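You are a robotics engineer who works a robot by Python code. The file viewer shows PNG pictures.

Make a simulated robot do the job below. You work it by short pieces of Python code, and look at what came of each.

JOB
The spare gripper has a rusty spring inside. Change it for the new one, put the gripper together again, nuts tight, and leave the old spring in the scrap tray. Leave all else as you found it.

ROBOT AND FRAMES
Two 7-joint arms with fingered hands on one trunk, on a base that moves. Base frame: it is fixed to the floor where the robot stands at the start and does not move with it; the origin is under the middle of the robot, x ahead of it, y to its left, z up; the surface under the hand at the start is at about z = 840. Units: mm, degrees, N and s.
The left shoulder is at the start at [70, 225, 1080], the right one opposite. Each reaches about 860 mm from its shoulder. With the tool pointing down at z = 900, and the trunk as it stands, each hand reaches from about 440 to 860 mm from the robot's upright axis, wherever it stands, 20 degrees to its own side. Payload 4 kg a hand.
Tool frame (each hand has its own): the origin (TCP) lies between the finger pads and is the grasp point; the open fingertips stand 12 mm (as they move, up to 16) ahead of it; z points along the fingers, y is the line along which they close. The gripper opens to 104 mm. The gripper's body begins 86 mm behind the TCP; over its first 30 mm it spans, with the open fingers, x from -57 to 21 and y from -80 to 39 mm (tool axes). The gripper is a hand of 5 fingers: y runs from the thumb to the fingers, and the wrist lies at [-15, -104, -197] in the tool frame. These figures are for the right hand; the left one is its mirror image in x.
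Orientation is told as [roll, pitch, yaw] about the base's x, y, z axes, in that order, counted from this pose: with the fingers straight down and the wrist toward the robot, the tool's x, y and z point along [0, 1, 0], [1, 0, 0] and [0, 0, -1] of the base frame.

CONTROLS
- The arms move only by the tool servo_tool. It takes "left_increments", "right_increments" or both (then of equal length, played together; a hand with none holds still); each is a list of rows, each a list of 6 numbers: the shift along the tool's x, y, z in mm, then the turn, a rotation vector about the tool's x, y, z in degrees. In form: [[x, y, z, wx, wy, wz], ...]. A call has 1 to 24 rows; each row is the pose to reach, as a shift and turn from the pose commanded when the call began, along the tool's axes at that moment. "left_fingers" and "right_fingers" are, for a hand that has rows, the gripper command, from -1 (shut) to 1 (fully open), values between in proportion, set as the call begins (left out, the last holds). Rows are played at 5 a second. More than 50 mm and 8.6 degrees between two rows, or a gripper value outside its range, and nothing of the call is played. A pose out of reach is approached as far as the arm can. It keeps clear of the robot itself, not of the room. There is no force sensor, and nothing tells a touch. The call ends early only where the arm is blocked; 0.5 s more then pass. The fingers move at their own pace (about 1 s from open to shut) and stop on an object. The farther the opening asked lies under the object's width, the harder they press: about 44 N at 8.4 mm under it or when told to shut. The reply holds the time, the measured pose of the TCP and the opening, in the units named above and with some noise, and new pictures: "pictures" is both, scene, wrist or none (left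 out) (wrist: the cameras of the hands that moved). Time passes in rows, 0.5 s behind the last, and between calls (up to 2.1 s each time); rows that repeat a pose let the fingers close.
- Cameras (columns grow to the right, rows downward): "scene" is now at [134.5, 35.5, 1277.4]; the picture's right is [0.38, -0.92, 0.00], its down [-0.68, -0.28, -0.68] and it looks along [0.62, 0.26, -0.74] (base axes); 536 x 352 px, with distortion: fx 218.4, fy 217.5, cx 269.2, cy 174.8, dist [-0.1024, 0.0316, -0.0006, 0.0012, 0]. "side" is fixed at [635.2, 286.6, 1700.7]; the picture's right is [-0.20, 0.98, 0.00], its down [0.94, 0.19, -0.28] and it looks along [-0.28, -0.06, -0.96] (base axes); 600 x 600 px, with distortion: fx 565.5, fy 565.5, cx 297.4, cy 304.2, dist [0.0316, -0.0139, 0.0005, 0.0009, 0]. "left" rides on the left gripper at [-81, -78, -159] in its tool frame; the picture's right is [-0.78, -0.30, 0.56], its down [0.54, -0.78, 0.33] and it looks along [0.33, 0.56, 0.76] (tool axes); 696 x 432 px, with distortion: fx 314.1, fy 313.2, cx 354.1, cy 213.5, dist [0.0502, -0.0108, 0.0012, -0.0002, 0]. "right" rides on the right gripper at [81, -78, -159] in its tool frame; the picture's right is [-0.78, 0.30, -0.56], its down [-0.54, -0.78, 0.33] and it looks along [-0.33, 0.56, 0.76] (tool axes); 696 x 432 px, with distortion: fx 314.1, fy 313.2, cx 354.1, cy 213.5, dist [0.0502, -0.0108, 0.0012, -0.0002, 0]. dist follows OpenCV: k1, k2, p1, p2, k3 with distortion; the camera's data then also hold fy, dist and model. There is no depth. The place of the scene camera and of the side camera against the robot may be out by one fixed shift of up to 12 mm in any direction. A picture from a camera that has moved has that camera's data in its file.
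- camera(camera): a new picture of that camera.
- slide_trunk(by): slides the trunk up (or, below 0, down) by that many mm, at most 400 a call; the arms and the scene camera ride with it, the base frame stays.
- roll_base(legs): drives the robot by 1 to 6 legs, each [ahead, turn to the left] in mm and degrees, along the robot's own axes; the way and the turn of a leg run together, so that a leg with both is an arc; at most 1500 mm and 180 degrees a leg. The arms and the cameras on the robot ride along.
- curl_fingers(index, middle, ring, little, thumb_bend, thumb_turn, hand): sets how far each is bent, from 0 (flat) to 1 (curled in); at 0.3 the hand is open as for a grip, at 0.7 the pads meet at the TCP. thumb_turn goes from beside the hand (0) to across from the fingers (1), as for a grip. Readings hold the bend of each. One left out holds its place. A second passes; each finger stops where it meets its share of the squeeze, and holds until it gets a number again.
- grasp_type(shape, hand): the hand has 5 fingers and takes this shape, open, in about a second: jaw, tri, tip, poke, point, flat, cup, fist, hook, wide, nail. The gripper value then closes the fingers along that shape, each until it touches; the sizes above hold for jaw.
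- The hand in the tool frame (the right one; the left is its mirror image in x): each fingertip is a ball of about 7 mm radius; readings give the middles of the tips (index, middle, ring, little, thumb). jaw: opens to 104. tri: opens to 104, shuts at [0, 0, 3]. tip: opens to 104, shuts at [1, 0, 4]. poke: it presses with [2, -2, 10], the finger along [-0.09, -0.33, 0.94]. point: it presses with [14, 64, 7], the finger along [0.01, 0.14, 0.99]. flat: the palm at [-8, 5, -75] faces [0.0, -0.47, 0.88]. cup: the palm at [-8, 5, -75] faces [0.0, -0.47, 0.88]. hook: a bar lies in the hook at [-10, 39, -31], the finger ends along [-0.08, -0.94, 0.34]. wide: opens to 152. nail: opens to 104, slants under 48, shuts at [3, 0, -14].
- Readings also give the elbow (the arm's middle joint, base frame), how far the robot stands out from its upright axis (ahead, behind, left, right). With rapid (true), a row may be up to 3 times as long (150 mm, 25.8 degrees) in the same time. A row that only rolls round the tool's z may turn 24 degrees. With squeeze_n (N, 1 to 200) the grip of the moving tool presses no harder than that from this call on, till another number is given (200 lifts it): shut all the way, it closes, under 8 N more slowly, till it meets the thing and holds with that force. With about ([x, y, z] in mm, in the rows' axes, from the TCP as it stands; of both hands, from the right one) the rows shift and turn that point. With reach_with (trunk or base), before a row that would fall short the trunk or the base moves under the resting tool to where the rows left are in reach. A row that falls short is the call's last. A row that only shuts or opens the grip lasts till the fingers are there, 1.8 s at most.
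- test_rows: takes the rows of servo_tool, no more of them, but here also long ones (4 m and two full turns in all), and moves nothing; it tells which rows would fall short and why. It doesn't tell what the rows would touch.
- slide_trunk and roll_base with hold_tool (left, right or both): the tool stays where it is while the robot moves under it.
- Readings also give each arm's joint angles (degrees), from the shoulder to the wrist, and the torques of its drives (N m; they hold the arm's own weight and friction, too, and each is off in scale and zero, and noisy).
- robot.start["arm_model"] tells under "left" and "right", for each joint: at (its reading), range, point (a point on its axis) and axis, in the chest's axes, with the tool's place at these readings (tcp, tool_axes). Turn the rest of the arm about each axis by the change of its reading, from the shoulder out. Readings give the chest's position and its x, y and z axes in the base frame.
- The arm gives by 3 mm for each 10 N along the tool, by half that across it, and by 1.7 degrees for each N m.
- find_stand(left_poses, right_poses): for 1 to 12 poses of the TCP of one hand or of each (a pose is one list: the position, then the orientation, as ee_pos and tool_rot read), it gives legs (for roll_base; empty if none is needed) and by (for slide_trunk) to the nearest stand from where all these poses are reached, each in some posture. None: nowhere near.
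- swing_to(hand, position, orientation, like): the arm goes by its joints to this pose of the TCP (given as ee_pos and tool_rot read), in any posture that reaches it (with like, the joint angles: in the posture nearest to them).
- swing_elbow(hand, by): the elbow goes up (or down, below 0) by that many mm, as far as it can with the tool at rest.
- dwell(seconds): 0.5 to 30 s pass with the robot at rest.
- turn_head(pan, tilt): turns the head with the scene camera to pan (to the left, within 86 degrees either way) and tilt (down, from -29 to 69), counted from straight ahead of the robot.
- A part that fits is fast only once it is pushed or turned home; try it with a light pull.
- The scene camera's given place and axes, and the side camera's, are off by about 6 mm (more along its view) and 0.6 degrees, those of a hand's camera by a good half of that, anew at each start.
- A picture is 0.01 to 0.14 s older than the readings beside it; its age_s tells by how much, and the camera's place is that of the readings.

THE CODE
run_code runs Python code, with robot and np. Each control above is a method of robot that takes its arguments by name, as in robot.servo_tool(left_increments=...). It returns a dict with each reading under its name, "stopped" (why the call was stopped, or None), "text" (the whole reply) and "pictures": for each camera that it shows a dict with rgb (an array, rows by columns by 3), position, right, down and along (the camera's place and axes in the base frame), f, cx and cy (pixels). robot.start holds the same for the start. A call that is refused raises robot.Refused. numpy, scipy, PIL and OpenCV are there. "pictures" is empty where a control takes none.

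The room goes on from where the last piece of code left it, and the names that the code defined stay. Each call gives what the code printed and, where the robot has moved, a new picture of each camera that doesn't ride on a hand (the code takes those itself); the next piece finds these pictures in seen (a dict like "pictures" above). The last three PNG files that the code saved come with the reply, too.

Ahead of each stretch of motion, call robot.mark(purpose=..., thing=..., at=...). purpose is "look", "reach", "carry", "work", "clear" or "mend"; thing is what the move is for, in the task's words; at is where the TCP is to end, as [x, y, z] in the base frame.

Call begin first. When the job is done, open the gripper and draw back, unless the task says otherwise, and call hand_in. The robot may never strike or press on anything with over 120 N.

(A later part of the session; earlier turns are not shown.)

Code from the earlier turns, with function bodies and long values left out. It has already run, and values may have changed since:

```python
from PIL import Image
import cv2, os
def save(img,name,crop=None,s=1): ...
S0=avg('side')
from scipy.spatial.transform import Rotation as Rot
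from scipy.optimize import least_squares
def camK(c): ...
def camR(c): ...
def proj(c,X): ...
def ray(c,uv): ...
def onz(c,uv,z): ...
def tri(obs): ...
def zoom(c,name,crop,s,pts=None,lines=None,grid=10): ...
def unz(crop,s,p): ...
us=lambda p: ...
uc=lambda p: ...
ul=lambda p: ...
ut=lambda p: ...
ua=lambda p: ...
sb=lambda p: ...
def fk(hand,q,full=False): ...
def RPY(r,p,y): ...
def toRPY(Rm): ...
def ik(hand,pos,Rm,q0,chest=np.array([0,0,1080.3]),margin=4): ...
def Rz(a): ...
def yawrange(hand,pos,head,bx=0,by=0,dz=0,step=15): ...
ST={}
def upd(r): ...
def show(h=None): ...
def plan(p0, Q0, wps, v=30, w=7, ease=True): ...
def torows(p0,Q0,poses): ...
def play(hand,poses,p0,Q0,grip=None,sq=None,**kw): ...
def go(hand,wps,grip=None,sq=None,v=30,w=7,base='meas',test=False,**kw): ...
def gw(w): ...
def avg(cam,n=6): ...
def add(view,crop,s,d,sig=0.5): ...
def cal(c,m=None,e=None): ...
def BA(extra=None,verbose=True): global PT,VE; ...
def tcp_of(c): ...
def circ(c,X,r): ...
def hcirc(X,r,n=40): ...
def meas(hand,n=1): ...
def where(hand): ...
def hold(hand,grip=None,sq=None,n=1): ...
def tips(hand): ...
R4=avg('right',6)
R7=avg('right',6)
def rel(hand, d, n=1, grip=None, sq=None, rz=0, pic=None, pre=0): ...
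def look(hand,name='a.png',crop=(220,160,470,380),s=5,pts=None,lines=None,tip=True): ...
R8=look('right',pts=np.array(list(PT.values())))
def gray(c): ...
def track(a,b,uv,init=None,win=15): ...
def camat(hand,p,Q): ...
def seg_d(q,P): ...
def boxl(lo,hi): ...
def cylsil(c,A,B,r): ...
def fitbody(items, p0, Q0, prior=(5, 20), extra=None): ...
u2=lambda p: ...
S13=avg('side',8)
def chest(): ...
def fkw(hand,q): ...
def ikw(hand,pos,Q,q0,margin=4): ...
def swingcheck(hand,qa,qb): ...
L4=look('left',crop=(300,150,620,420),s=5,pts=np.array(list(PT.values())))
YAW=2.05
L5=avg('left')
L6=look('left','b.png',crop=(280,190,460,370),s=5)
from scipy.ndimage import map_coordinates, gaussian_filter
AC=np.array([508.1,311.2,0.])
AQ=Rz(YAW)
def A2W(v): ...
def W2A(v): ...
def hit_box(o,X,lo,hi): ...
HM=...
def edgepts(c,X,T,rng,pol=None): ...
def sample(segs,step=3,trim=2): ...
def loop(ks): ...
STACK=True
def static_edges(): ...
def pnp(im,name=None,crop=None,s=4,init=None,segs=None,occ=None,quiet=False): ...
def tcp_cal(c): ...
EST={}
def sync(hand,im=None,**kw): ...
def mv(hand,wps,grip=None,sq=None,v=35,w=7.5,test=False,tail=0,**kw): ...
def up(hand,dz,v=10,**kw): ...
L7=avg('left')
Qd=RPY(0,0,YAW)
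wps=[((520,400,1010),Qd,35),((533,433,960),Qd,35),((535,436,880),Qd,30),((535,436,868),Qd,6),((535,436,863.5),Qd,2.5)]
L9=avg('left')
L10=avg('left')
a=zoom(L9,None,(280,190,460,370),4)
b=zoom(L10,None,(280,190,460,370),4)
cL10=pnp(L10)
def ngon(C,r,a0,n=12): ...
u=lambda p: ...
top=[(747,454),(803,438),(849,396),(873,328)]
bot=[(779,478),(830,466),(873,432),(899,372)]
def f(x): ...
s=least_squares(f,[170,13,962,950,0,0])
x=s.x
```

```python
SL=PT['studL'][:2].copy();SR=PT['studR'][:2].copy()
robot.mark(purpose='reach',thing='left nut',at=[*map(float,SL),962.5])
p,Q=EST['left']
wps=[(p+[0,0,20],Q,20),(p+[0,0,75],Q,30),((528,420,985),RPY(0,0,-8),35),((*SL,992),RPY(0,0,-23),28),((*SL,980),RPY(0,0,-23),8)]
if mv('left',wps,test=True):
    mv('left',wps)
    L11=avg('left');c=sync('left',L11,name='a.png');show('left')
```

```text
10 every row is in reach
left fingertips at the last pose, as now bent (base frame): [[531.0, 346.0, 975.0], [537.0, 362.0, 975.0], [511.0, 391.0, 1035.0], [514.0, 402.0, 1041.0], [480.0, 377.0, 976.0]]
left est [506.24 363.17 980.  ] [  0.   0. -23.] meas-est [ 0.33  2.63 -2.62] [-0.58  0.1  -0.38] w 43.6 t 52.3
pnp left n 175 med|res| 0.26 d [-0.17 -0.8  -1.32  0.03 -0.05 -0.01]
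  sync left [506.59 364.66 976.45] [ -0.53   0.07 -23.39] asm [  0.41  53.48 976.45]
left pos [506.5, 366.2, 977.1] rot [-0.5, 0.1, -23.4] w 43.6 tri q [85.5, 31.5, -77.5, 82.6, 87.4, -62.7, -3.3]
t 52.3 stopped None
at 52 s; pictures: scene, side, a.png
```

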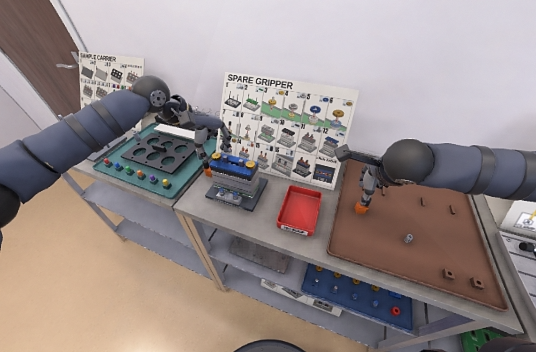

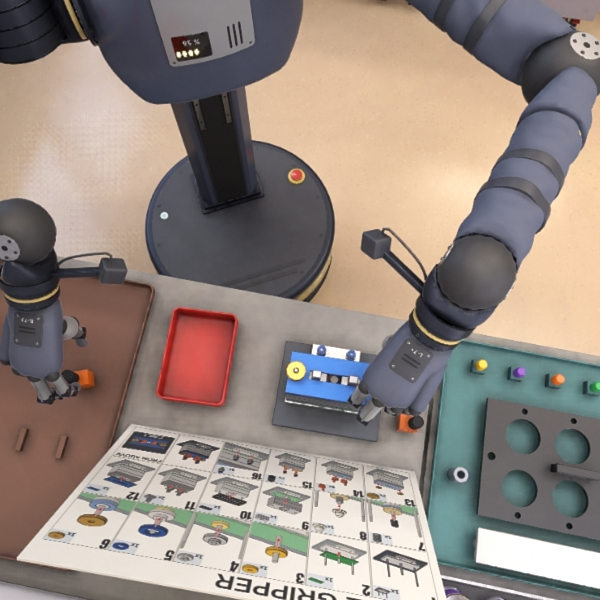

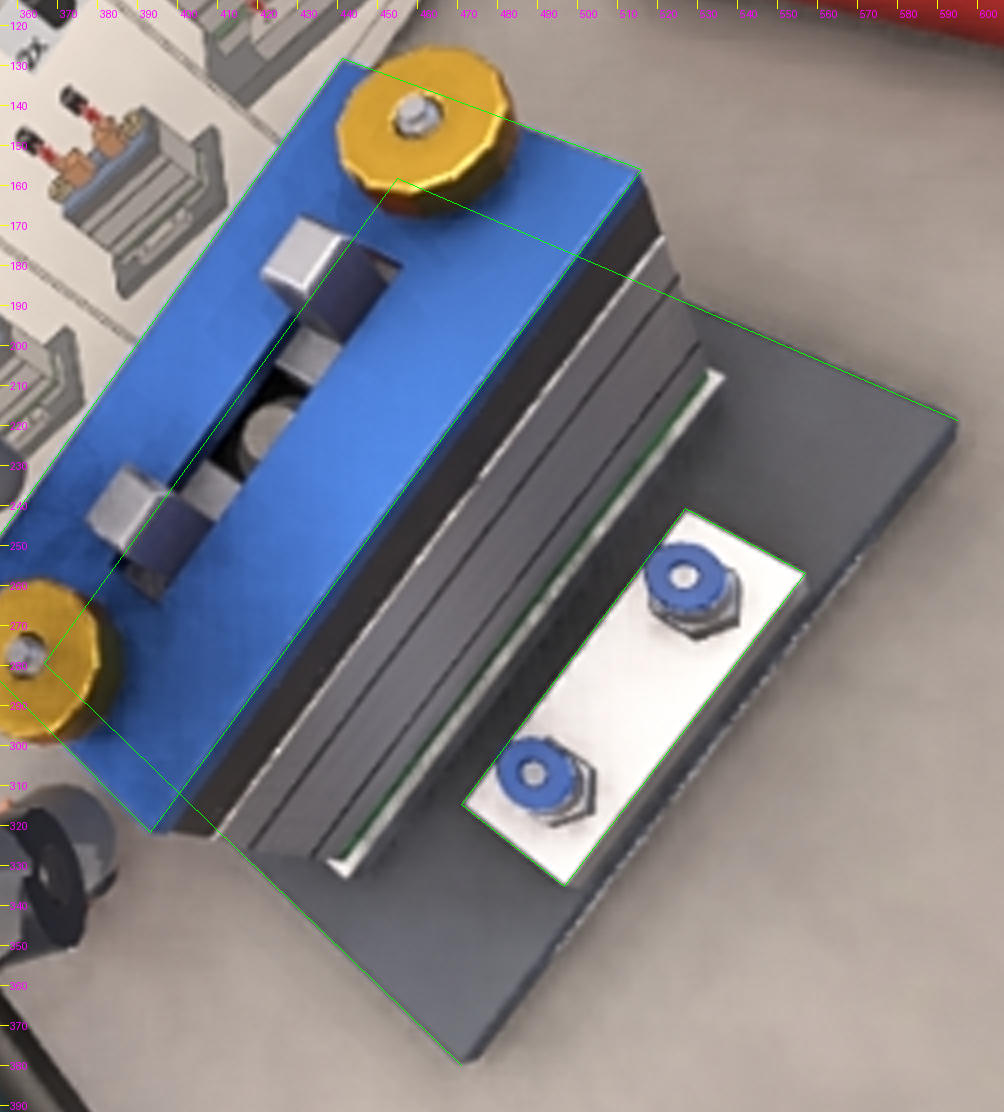

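```python
mv('left',[((*SL,963.0),RPY(0,0,-23),5)],grip=gw(36))
L12=avg('left');cL12=sync('left',L12)
hold('left',-1,15);tips('left')
L13=avg('left');cL13=pnp(L13);print(tcp_cal(cL13)[0])
a=zoom(L12,None,(300,210,420,340),6);b=zoom(L13,None,(300,210,420,340),6)
Image.fromarray(np.hstack([a,b])).save('a.png')
```

```text
left est [506.24 363.17 963.  ] [ -0.   0. -23.] meas-est [-0.04 -0.83  2.49] [-0.14 -0.34  0.21] w 33.6 t 53.4
pnp left n 171 med|res| 0.29 d [ 1.28 -0.73 -1.99  0.05  0.02 -0.02]
  sync left [506.63 361.96 964.08] [ -0.1   -0.3  -22.81] asm [  0.35  50.78 964.08]
tips [[-9.7, 11.7, 3.3], [8.9, 12.3, 4.7], [25.0, -7.2, -56.3], [35.1, -8.1, -62.1], [-0.4, -16.9, 3.7]] w 13.3 tq [15.77, 1.89, 8.56, 0.61, -0.37, 0.47, 0.13]
pnp left n 169 med|res| 0.27 d [ 1.36 -0.83 -1.96  0.1   0.04 -0.04]
[506.87 361.61 964.27]
at 54 s; pictures: scene, side, a.png
```

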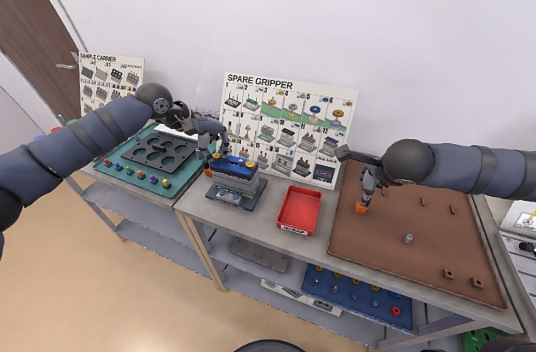

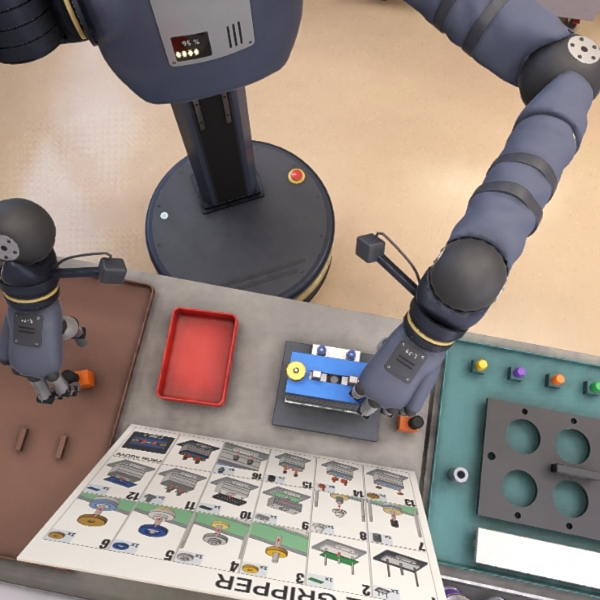

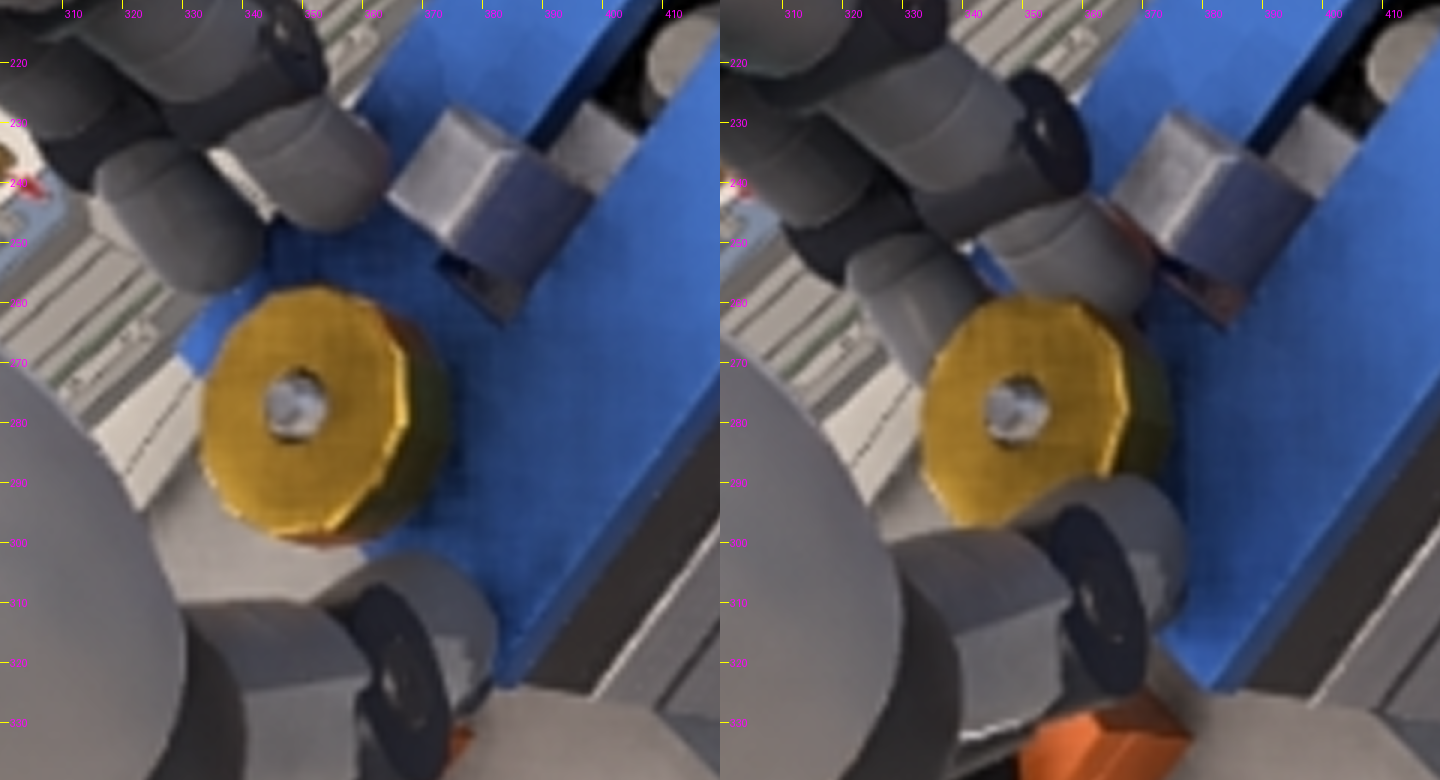

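```python
robot.mark(purpose='work',thing='left nut',at=[*map(float,SL),964])
Sa=avg('side')
mv('left',[((*SL,963.8),RPY(0,0,2))],w=5);tips('left')
L14=avg('left');cL14=pnp(L14);print(tcp_cal(cL14)[0],toRPY(tcp_cal(cL14)[1]))
a=zoom(L13,None,(300,210,420,340),6);b=zoom(L14,None,(300,210,420,340),6)
Image.fromarray(np.hstack([a,b])).save('a.png')
def basecheck():
    Sx=avg('side',4);uv=proj(cal(S0),[PT[k] for k in['baseFR','baseBR','fitR','baseBL']]);print('base shift px',(track(S0,Sx,uv,win=11)-uv).round(2).tolist());return Sx
basecheck();
```

```text
left est [506.24 363.17 963.8 ] [ 0. -0.  2.] meas-est [-1.46 -2.95  1.22] [ 0.08  0.2  -0.17] w 8.4 t 56.0
tips [[-8.7, 5.8, 3.2], [9.1, 13.1, 3.0], [25.3, -5.3, -65.0], [36.3, -6.1, -70.5], [-2.4, -12.2, 2.9]] w 8.4 tq [18.14, 3.3, 9.61, -1.85, -1.82, 0.22, 0.03]
pnp left n 174 med|res| 0.19 d [ 1.67 -0.95 -2.73  0.27  0.09  0.01]
[506.06 359.55 962.62] [0.35 0.28 1.84]
base shift px [[0.09, -0.51], [0.26, -0.3], [0.03, 0.05], [243.24, 72.07]]
at 56 s; pictures: scene, side, a.png
```

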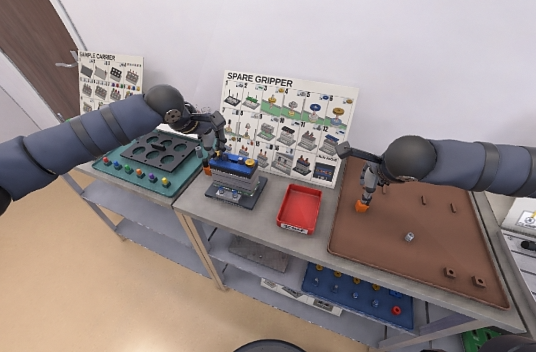

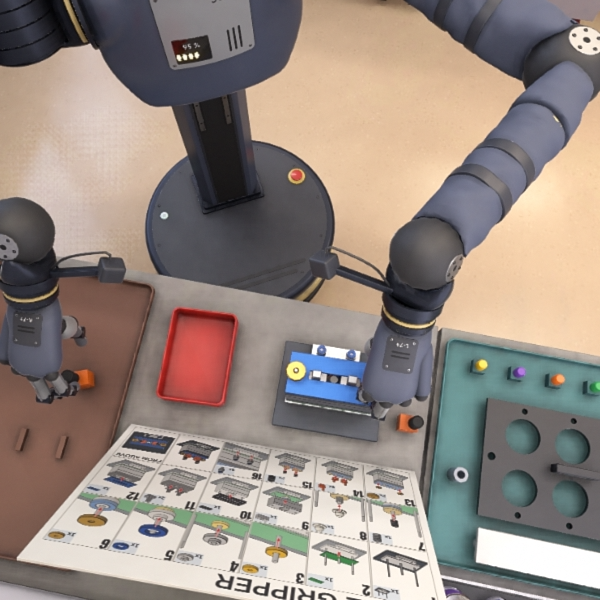

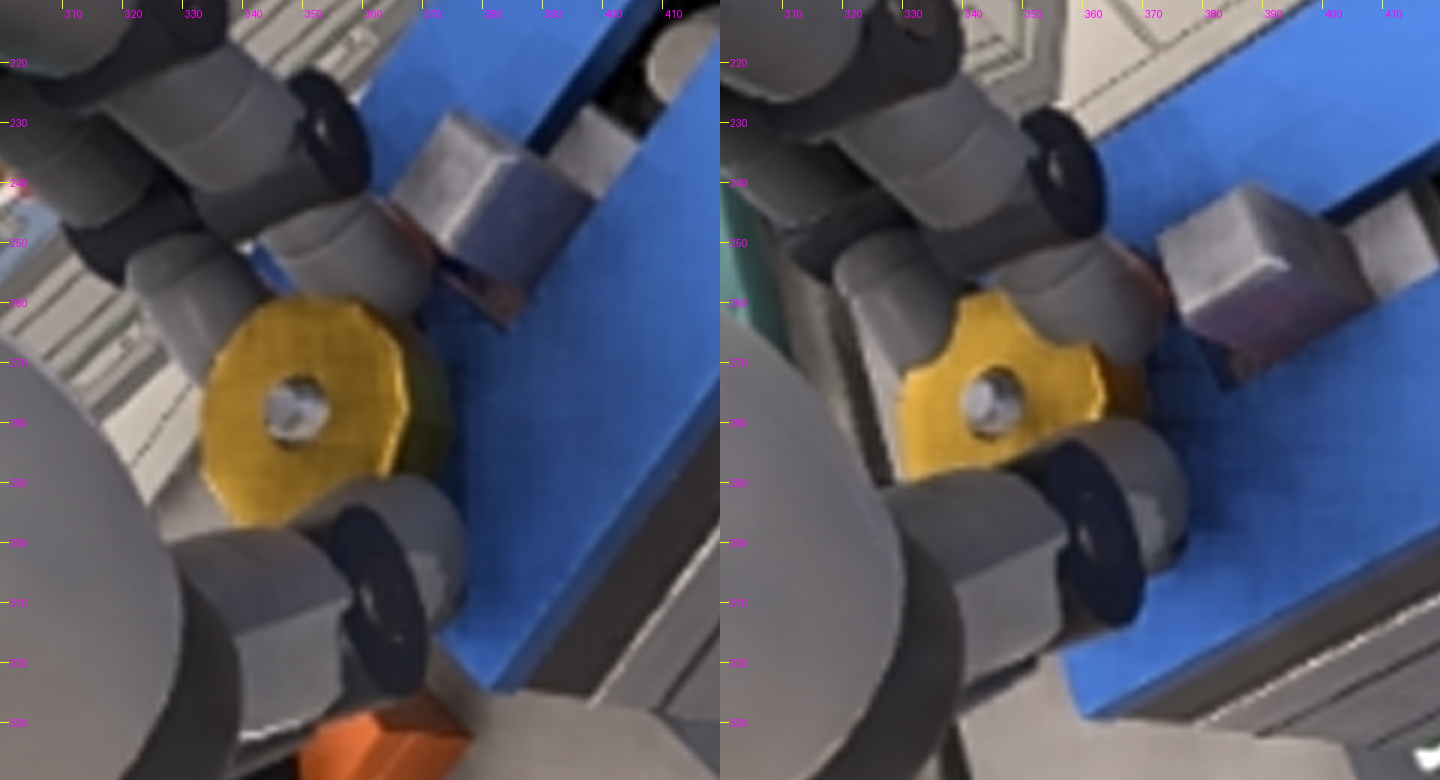

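```python
hold('left',gw(36));tips('left')
L15=avg('left');cL15=pnp(L15);print(tcp_cal(cL15)[0],toRPY(tcp_cal(cL15)[1]))
def nutfit(c,S,z0=963.,name=None,free=False,occ=True,R=13.0):
    # fit angle and height of the 12-sided top outline by a yellow mask
    img=c['rgb'].astype(np.float32);best=[]
    def score(a,z,dx=0,dy=0):
        P=ngon([S[0]+dx,S[1]+dy,z],R,a);segs=[(P[i],P[i+1]) for i in range(12)]
        X,T,I=sample(segs,1.2,.6);uv=proj(c,X);t=proj(c,X+T*.5)-uv;t/=np.linalg.norm(t,axis=1)[:,None];n=np.c_[-t[:,1],t[:,0]]
        g=lambda P:np.stack([map_coordinates(img[...,k],[P[:,1],P[:,0]],order=1) for k in range(3)],-1)
        return np.sqrt(np.linalg.norm(g(uv+n*.6)-g(uv-n*.6),axis=1)).mean()
    G=[(score(a,z),a,z) for a in np.arange(0,30,3) for z in np.arange(z0-2,z0+4.1,1)]
    s,a,z=max(G)
    from scipy.optimize import minimize
    o=minimize(lambda x:-score(*x)+.02*(x[2]**2+x[3]**2),[a,z,0,0],method='Nelder-Mead',options=dict(initial_simplex=np.array([a,z,0,0])+np.vstack([np.zeros(4),np.diag([2,.6,.4,.4])]),xatol=.02,fatol=1e-3))
    a,z,dx,dy=o.x;print('nut angle',round(a%30,1),'top z',round(z,2),'dxy',round(dx,2),round(dy,2),'score',round(-o.fun,2))
    if name:
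        u=proj(c,[*S,z])[0];zoom(c,name,(u[0]-45,u[1]-45,u[0]+45,u[1]+45),9,lines=[ngon([S[0]+dx,S[1]+dy,z],R,a),hcirc([*S,966.3],2)])
    return o.x
nutfit(cL12,SL,name='b.png');nutfit(pnp(L11,quiet=True),SL);nutfit(cL15,SL,name='a.png')
```

```text
tips [[-9.4, 24.5, 4.0], [9.4, 25.1, 2.6], [25.3, -6.5, -56.7], [36.0, -7.7, -62.0], [0.4, -26.4, 2.5]] w 37.5 tq [16.54, 0.4, 9.05, 0.98, -0.45, 0.72, 0.21]
pnp left n 166 med|res| 0.27 d [ 2.85 -1.38 -4.91  0.37  0.47  0.05]
[507.6  363.37 961.96] [0.53 0.53 2.13]
nut angle 3.3 top z 963.18 dxy -0.2 0.15 score 8.35
nut angle 0.3 top z 962.47 dxy 0.24 0.31 score 8.73
nut angle 5.8 top z 960.42 dxy 0.5 -0.21 score 9.5
at 57 s; pictures: scene, side, b.png, a.png
```

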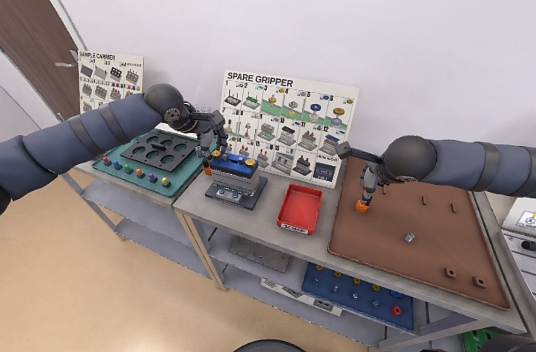

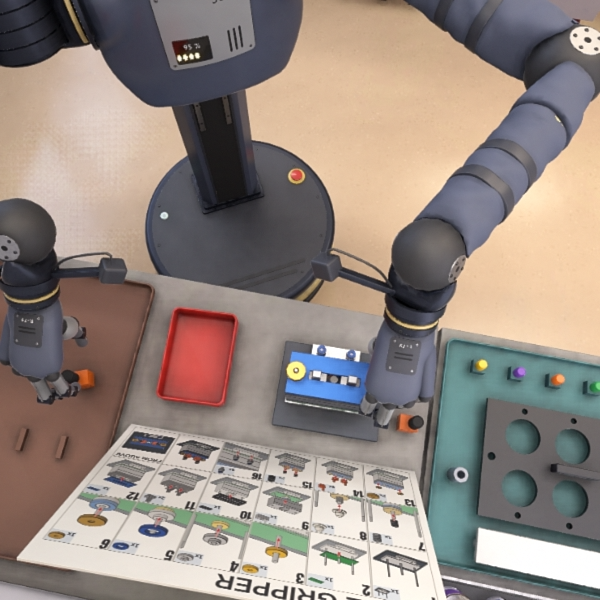

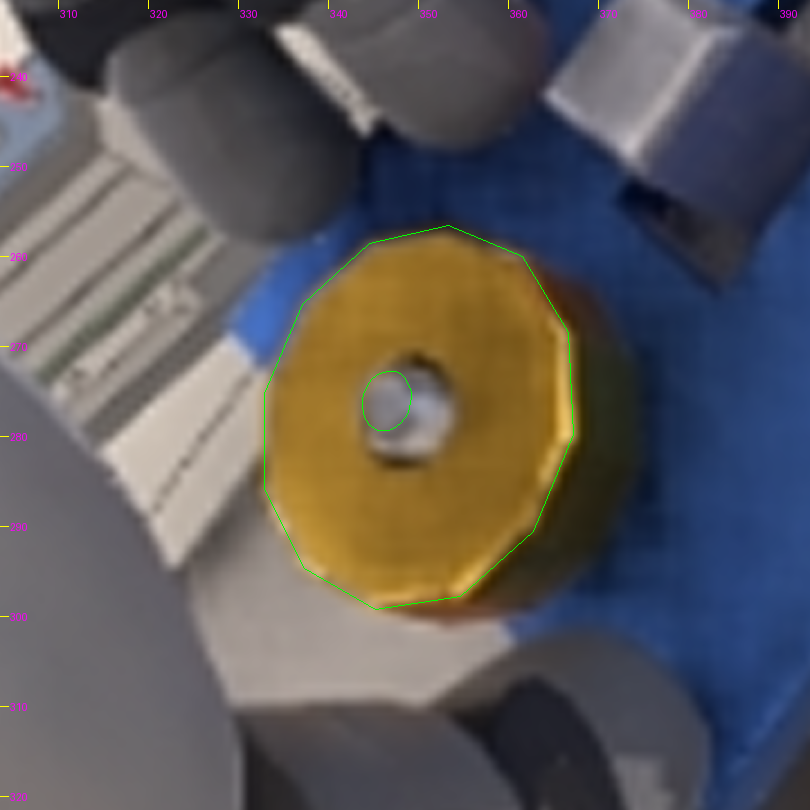

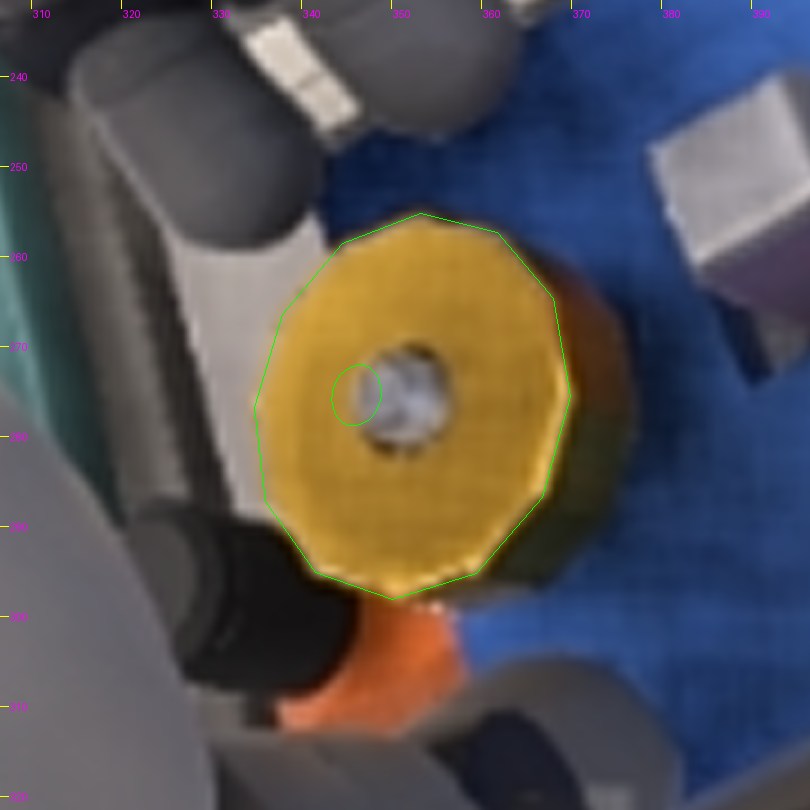

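```python
c=pnp(L15,'a.png',crop=(320,150,600,400),s=5)
Sx=avg('side',10)
a=zoom(S13,None,(265,330,400,450),6);b=zoom(Sx,None,(265,330,400,450),6)
Image.fromarray(np.hstack([a,b])).save('b.png')
uv=proj(cal(S0),[PT[k] for k in['baseFR','baseBR','fitR','studR','blueFR','blueBR']]);print((track(S13,Sx,uv,win=9)-uv).round(2))
def wrench(hand,q,dtau):
    p,Q,pts=fkw(hand,q);J=np.zeros((6,7))
    for i in range(7):
        qq=np.array(q,float);qq[i]+=.01;p2,Q2,_=fkw(hand,qq);J[:3,i]=(p2-p)/1000/np.radians(.01);J[3:,i]=Rot.from_matrix(Q2@Q.T).as_rotvec()/np.radians(.01)
    sg=np.array([.8,.8,.5,.5,.12,.12,.05]);A=np.vstack([J.T/sg[:,None],np.diag([1/30]*3+[1/.15,1/.15,1/1.])])
    return np.linalg.lstsq(A,np.r_[np.array(dtau)/sg,np.zeros(6)],rcond=None)[0]
print('hand pushes with',wrench('left',ST['left_joint angles'],np.array([18.14,3.3,9.61,-1.85,-1.82,0.22,0.03])-np.array(ST['left_joint torques'])))
```

```text
pnp left n 166 med|res| 0.27 d [ 2.85 -1.38 -4.91  0.37  0.47  0.05]
[[-0.51 -1.22]
 [-0.13 -0.02]
 [ 0.07 -0.1 ]
 [ 0.01  0.  ]
 [-0.06  0.43]
 [-0.06 -0.15]]
hand pushes with [1.29 6.49 1.72 0.02 0.03 0.03]
at 57 s; pictures: a.png, b.png
```

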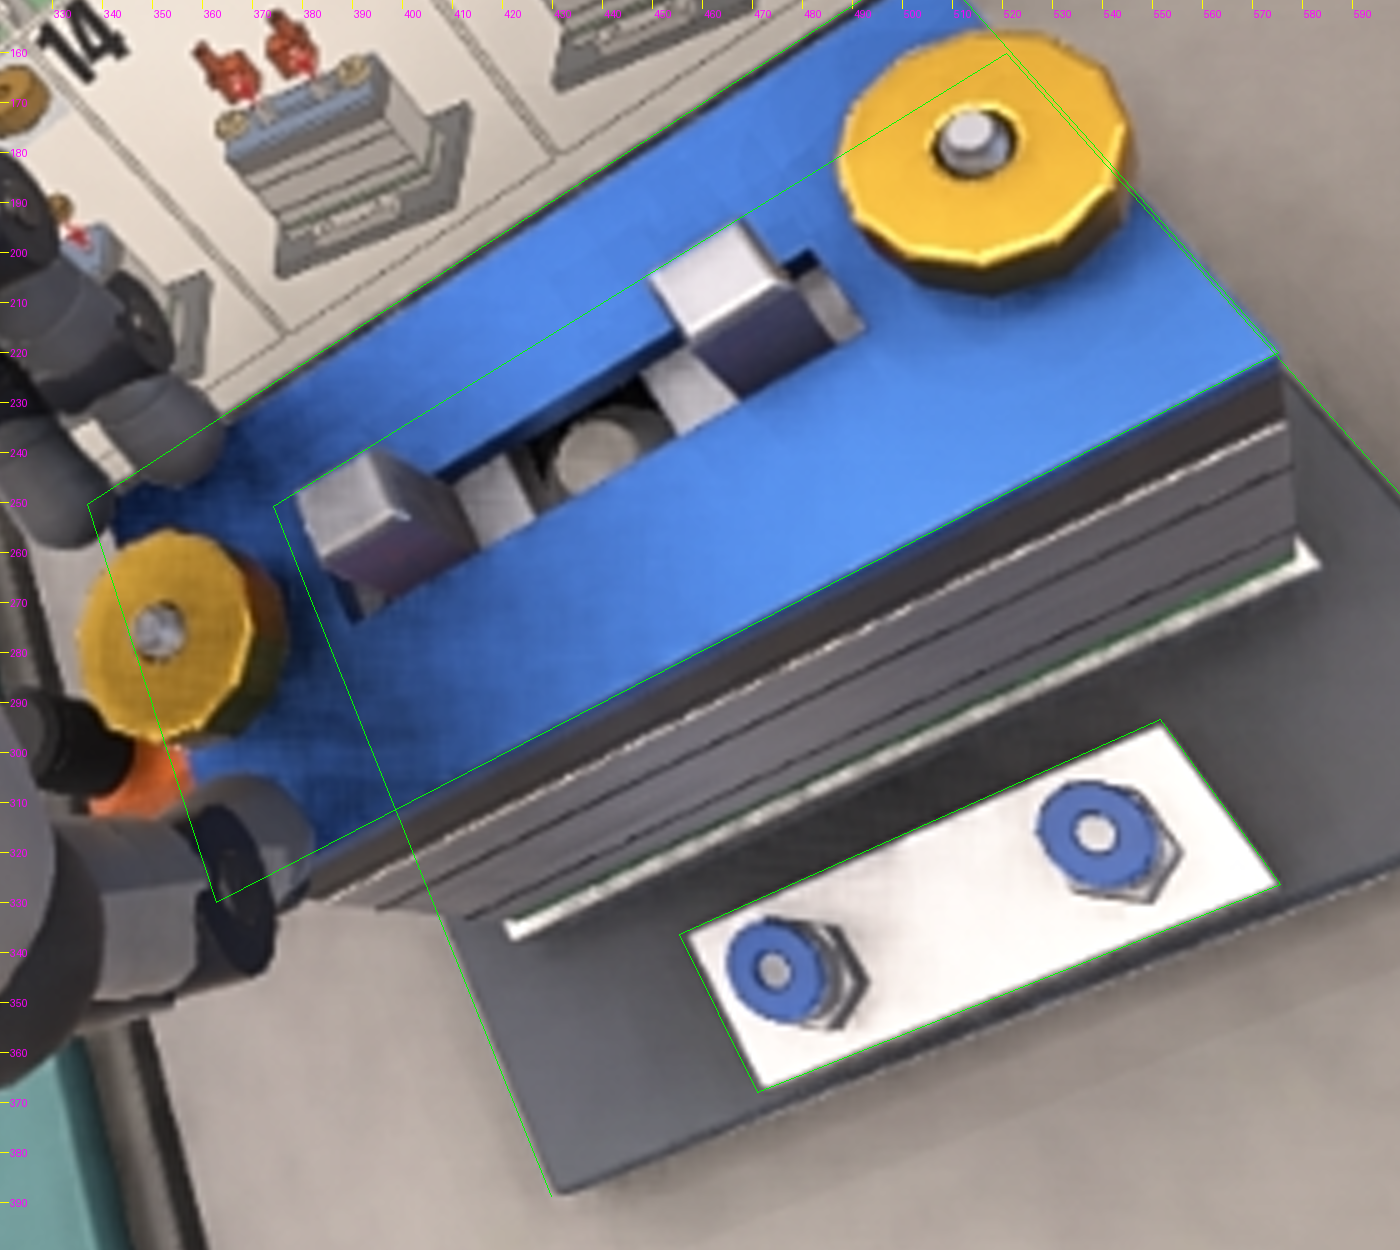

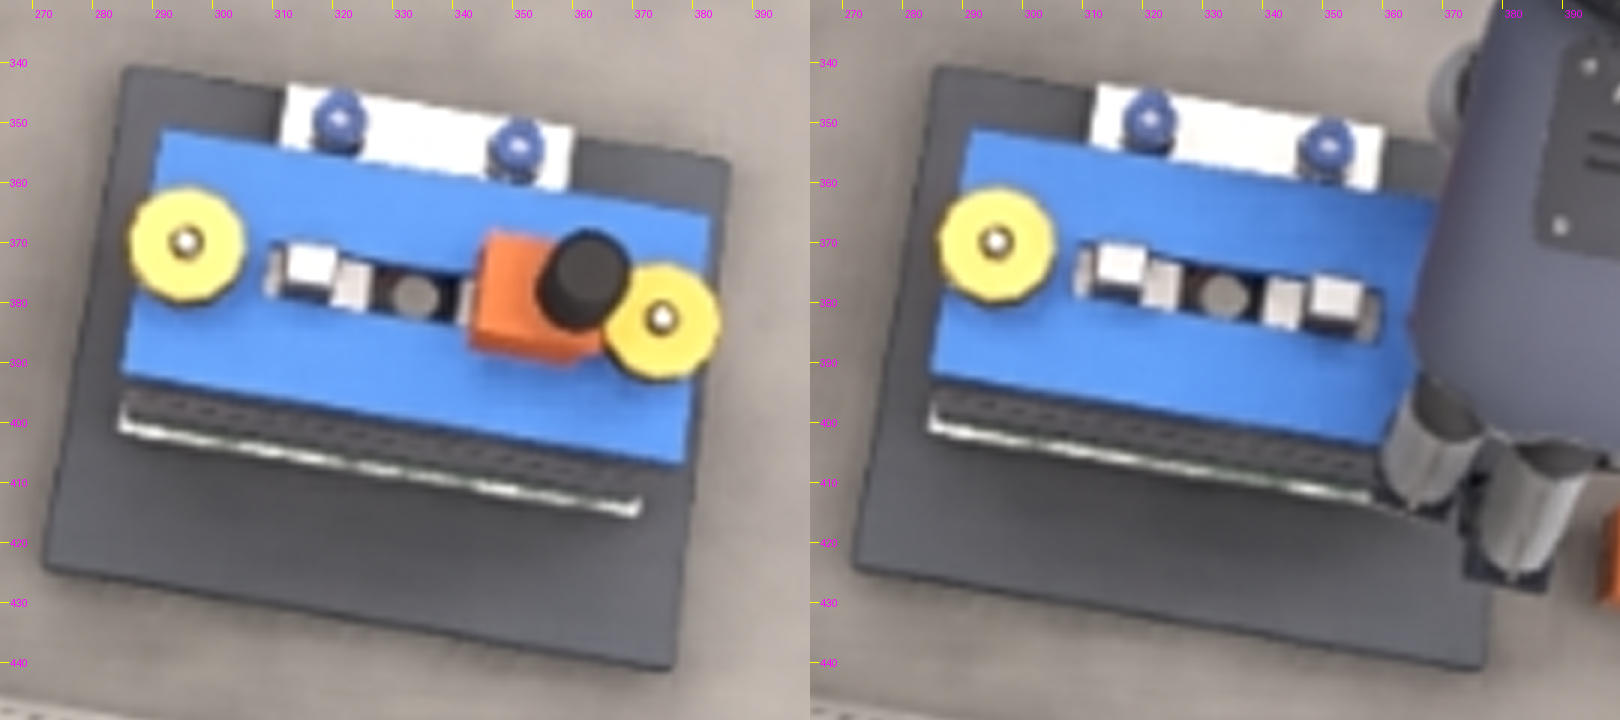

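```python
u=lambda p:unz((0,0),2,p)
for nm,p in dict(bluebot=(868,634),blackbot=(912,643)).items():
    zs=np.arange(925,950,.1);e=[np.linalg.norm(proj(cL10,A2W((-28,62,z)))[0]-u(p)) for z in zs];print(nm,zs[np.argmin(e)],min(e))
LUM=np.array([1,1,1.])/3;BLU=np.array([-.8,0,.8]);ORG=np.array([.8,-.2,-.6]);YEL=np.array([.5,.3,-.8]);GRN=np.array([-.5,1,-.5])
def boxsil(o,lo,hi,p0=None,Q0=None,toponly=False):
    # silhouette edges of a box seen from o: list of (a,b,inside point), world frame
    p0=AC if p0 is None else p0;Q0=AQ if Q0 is None else Q0
    ol=(o-p0)@Q0;lo=np.array(lo,float);hi=np.array(hi,float);B=[lo,hi];cen=p0+Q0@((lo+hi)/2);out=[]
    fv=lambda ax,s:(ol[ax]>hi[ax]) if s else (ol[ax]<lo[ax])
    for ax in range(3):
        a1,a2=[k for k in range(3) if k!=ax]
        for s1 in(0,1):
            for s2 in(0,1):
                if fv(a1,s1)!=fv(a2,s2):
                    a=np.zeros(3);a[a1]=B[s1][a1];a[a2]=B[s2][a2];b=a.copy();a[ax]=lo[ax];b[ax]=hi[ax]
                    if toponly and not(ax<2 and s2==1): continue
                    out.append((p0+Q0@a,p0+Q0@b,cen))
    return out
def faceloop(P):
    P=np.array(P);cen=P.mean(0);return [(P[i],P[(i+1)%len(P)],cen) for i in range(len(P))]
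BLUEBOT=946.5
def model(o):
    E=[(*e,LUM) for e in faceloop([PT[k] for k in['whiteFL','whiteFR','whiteBR','whiteBL']])]
    E+=[(*e,-LUM) for e in boxsil(o,(-63.8,-77.5,840),(63.8,77.5,850.1),toponly=True)]
    E+=[(*e,LUM) for e in faceloop([PT[k] for k in['pedFL','pedFR','pedBR','pedBL']])]
    if STACK: E+=[(*e,BLU) for e in boxsil(o,(-28,-62,BLUEBOT),(28,62,949.7))]
    return E
def prep(c,E,step=3,trim=1.5):
    X,T,I=sample([e[:2] for e in E],step,trim);C=np.array([E[i][2] for i in I]);W=np.array([E[i][3] for i in I])
    uv=proj(c,X);t=proj(c,X+T*.5)-uv;n=np.c_[-t[:,1],t[:,0]];sg=np.sign(((proj(c,C)-uv)*n).sum(1))
    return X,T*sg[:,None],W,I
def profiles(c,X,T,W,rng):
    uv=proj(c,X);t=proj(c,X+T*.5)-uv;t/=np.linalg.norm(t,axis=1)[:,None];n=np.c_[-t[:,1],t[:,0]]
    s=np.arange(-rng-1.5,rng+1.51,.25);img=c['rgb'].astype(np.float32);prof=0
    for o in(-1,0,1):
        P=uv[:,None]+n[:,None]*s[None,:,None]+t[:,None]*o
        prof=prof+sum(W[:,k,None]*map_coordinates(img[...,k],[P[...,1],P[...,0]],order=1,mode='nearest') for k in range(3))/3
    return uv,n,s[6:-6],(gaussian_filter(prof,(0,2.2),order=(0,1))*4)[:,6:-6]
def peaks(uv,n,s,m,thr=5):
    i=m.argmax(1);ok=(i>0)&(i<len(s)-1);i=np.clip(i,1,len(s)-2);ar=np.arange(len(i))
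    a,b,d=m[ar,i-1],m[ar,i],m[ar,i+1];off=s[i]+.25*np.clip(.5*(a-d)/(a-2*b+d-1e-9),-1,1)
    return uv+n*off[:,None],ok&(b>thr)
def pnp(im,name=None,crop=None,s=4,occ=None,quiet=False,E=None,mask=True):
    c0=cal(im);hand=im['cam'];E=E or model(c0['position']);X,T,W,I=prep(c0,E)
    vis=np.ones(len(X),bool);low=X[:,2]<900
    if STACK:
        vis&=~(hit_box(c0['position'],X,(-28,-62,863),(28,62,949))&low)
        vis&=~(hit_box(c0['position'],X,(-31,-65,863),(31,65,951))&(X[:,2]<855))
    for lo,hi in (occ or []): vis&=~hit_box(c0['position'],X,lo,hi)
    uv=proj(c0,X);H,Wd=im['rgb'].shape[:2]
    vis&=(uv[:,0]>8)&(uv[:,0]<Wd-9)&(uv[:,1]>8)&(uv[:,1]<H-9)&((X-c0['position'])@c0['along']>20)
    if hand in HM and mask: vis&=np.array([cv2.pointPolygonTest(HM[hand].astype(np.float32),(float(a),float(b)),False)<0 for a,b in uv])
    X,T,W=X[vis],T[vis],W[vis]
    def cam(x):
        d=dict(c0);Rr=Rot.from_rotvec(np.radians(x[3:])).as_matrix();d['position']=c0['position']+x[:3];d['right'],d['down'],d['along']=camR(c0)@Rr.T;return d
    uv,n,ss,m=profiles(c0,X,T,W,10);m=np.sqrt(np.clip(gaussian_filter(m,(0,2)),0,60))
    Jn=np.stack([((proj(cam(np.eye(6)[k]),X)-uv)*n).sum(1) for k in range(3)],1)
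    g=np.arange(-4,4.1,.66);G=np.array(np.meshgrid(g,g,g)).reshape(3,-1).T
    idx=np.clip(np.round((G@Jn.T-ss[0])/.25).astype(int),0,len(ss)-1);sc=m[np.arange(len(X))[None],idx].mean(1)-.01*(G**2).sum(1)
    x=np.r_[G[sc.argmax()],0,0,0];pr=np.array([1.5,1.5,1.5,.15,.15,.15])
    for rng in (2,1.5,1.25):
        uv,n,ss,m=profiles(cam(x),X,T,W,rng);q,ok=peaks(uv,n,ss,m)
        f=lambda x:np.r_[((proj(cam(x),X[ok])-q[ok])*n[ok]).sum(1)*.7,x/pr*.5]
        x=least_squares(f,x,loss='cauchy',f_scale=.4).x
    c=cam(x);res=((proj(c,X[ok])-q[ok])*n[ok]).sum(1)
    if not quiet: print('pnp',hand,'n',ok.sum(),'/',len(ok),'med|res|',np.round(np.median(abs(res)),2),'d',x)
    if name:
        if crop is None: u=proj(c,X);crop=(*(u.min(0)-15),*(u.max(0)+15))
        zoom(c,name,crop,s,lines=[np.array(e[:2]) for e in E]+[hcirc(PT['studL'],2),hcirc(PT['studR'],2)])
    c['fit']=True;c['dx']=x
    return c
for im in (L4,L5,L6,L7,L10,L11,L12,L13,L14,L15,R4,R7,R8):
    c=pnp(im);p,Q=tcp_cal(c);print('   ',p,toRPY(Q))
cL15=pnp(L15,'a.png',crop=(320,150,600,400),s=5)
for im in (L11,L12,L15): nutfit(pnp(im,quiet=True),SL)
```

```text
bluebot 940.1000000000034 1.9191425821290444
blackbot 925.0 3.6719412655415917
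pnp left n 243 / 263 med|res| 0.17 d [-1.87 -1.44 -0.87  0.44 -0.39  0.04]
    [ 506.86  336.24 1004.21] [ 0.59 -0.37  2.12]
pnp left n 212 / 242 med|res| 0.14 d [-4.03 -2.79 -1.26  0.51 -0.62  0.14]
    [505.56 340.96 975.39] [ 0.63 -0.6   2.08]
pnp left n 218 / 242 med|res| 0.16 d [-2.38 -1.21 -0.42  0.51 -0.56  0.04]
    [505.54 340.82 975.88] [ 0.59 -0.53  2.08]
pnp left n 246 / 272 med|res| 0.19 d [-2.34 -2.06 -0.8   0.37 -0.37  0.03]
    [ 504.91  338.72 1019.48] [ 0.61 -0.36  2.15]
pnp left n 98 / 133 med|res| 0.18 d [ 2.04  0.53 -0.88 -0.2   0.3  -0.07]
    [536.8  434.86 857.82] [-0.64  0.67  1.92]
pnp left n 204 / 230 med|res| 0.15 d [-5.58  2.26 -1.46 -0.57 -1.15 -0.24]
    [504.4  365.64 977.88] [ -0.64  -1.18 -23.62]
pnp left n 212 / 224 med|res| 0.15 d [ 4.6  -1.98 -1.71  0.31  0.7  -0.01]
    [508.06 361.45 963.34] [ -0.13   0.43 -22.8 ]
pnp left n 211 / 223 med|res| 0.17 d [ 4.61 -2.16 -1.68  0.39  0.7  -0.02]
    [508.25 361.11 963.56] [ -0.05   0.44 -22.84]
pnp left n 201 / 222 med|res| 0.17 d [-2.46  0.28 -0.37  0.11 -0.74 -0.08]
    [504.34 360.21 965.82] [ 0.17 -0.54  1.74]
pnp left n 209 / 224 med|res| 0.2 d [-1.95  0.17 -1.59  0.14 -0.52 -0.02]
    [505.64 364.2  966.22] [ 0.27 -0.45  2.05]
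pnp right n 209 / 236 med|res| 0.18 d [-2.61  4.08 -1.42 -0.44 -0.45 -0.18]
    [509.4  288.49 965.63] [-0.21 -0.17  1.8 ]
pnp right n 220 / 248 med|res| 0.17 d [-3.28  2.75 -1.07 -0.5  -0.68 -0.13]
    [507.27 288.66 967.36] [-0.3  -0.5   1.75]
pnp right n 226 / 249 med|res| 0.19 d [-2.4   2.08 -0.71 -0.33 -0.58 -0.17]
    [507.7  288.48 971.33] [-0.39 -0.2   1.8 ]
pnp left n 209 / 224 med|res| 0.2 d [-1.95  0.17 -1.59  0.14 -0.52 -0.02]
nut angle 1.0 top z 963.51 dxy -1.51 1.36 score 8.59
nut angle 1.8 top z 962.6 dxy 1.19 -0.36 score 8.29
nut angle 6.1 top z 964.88 dxy -1.53 0.42 score 9.5
at 57 s; pictures: a.png
```

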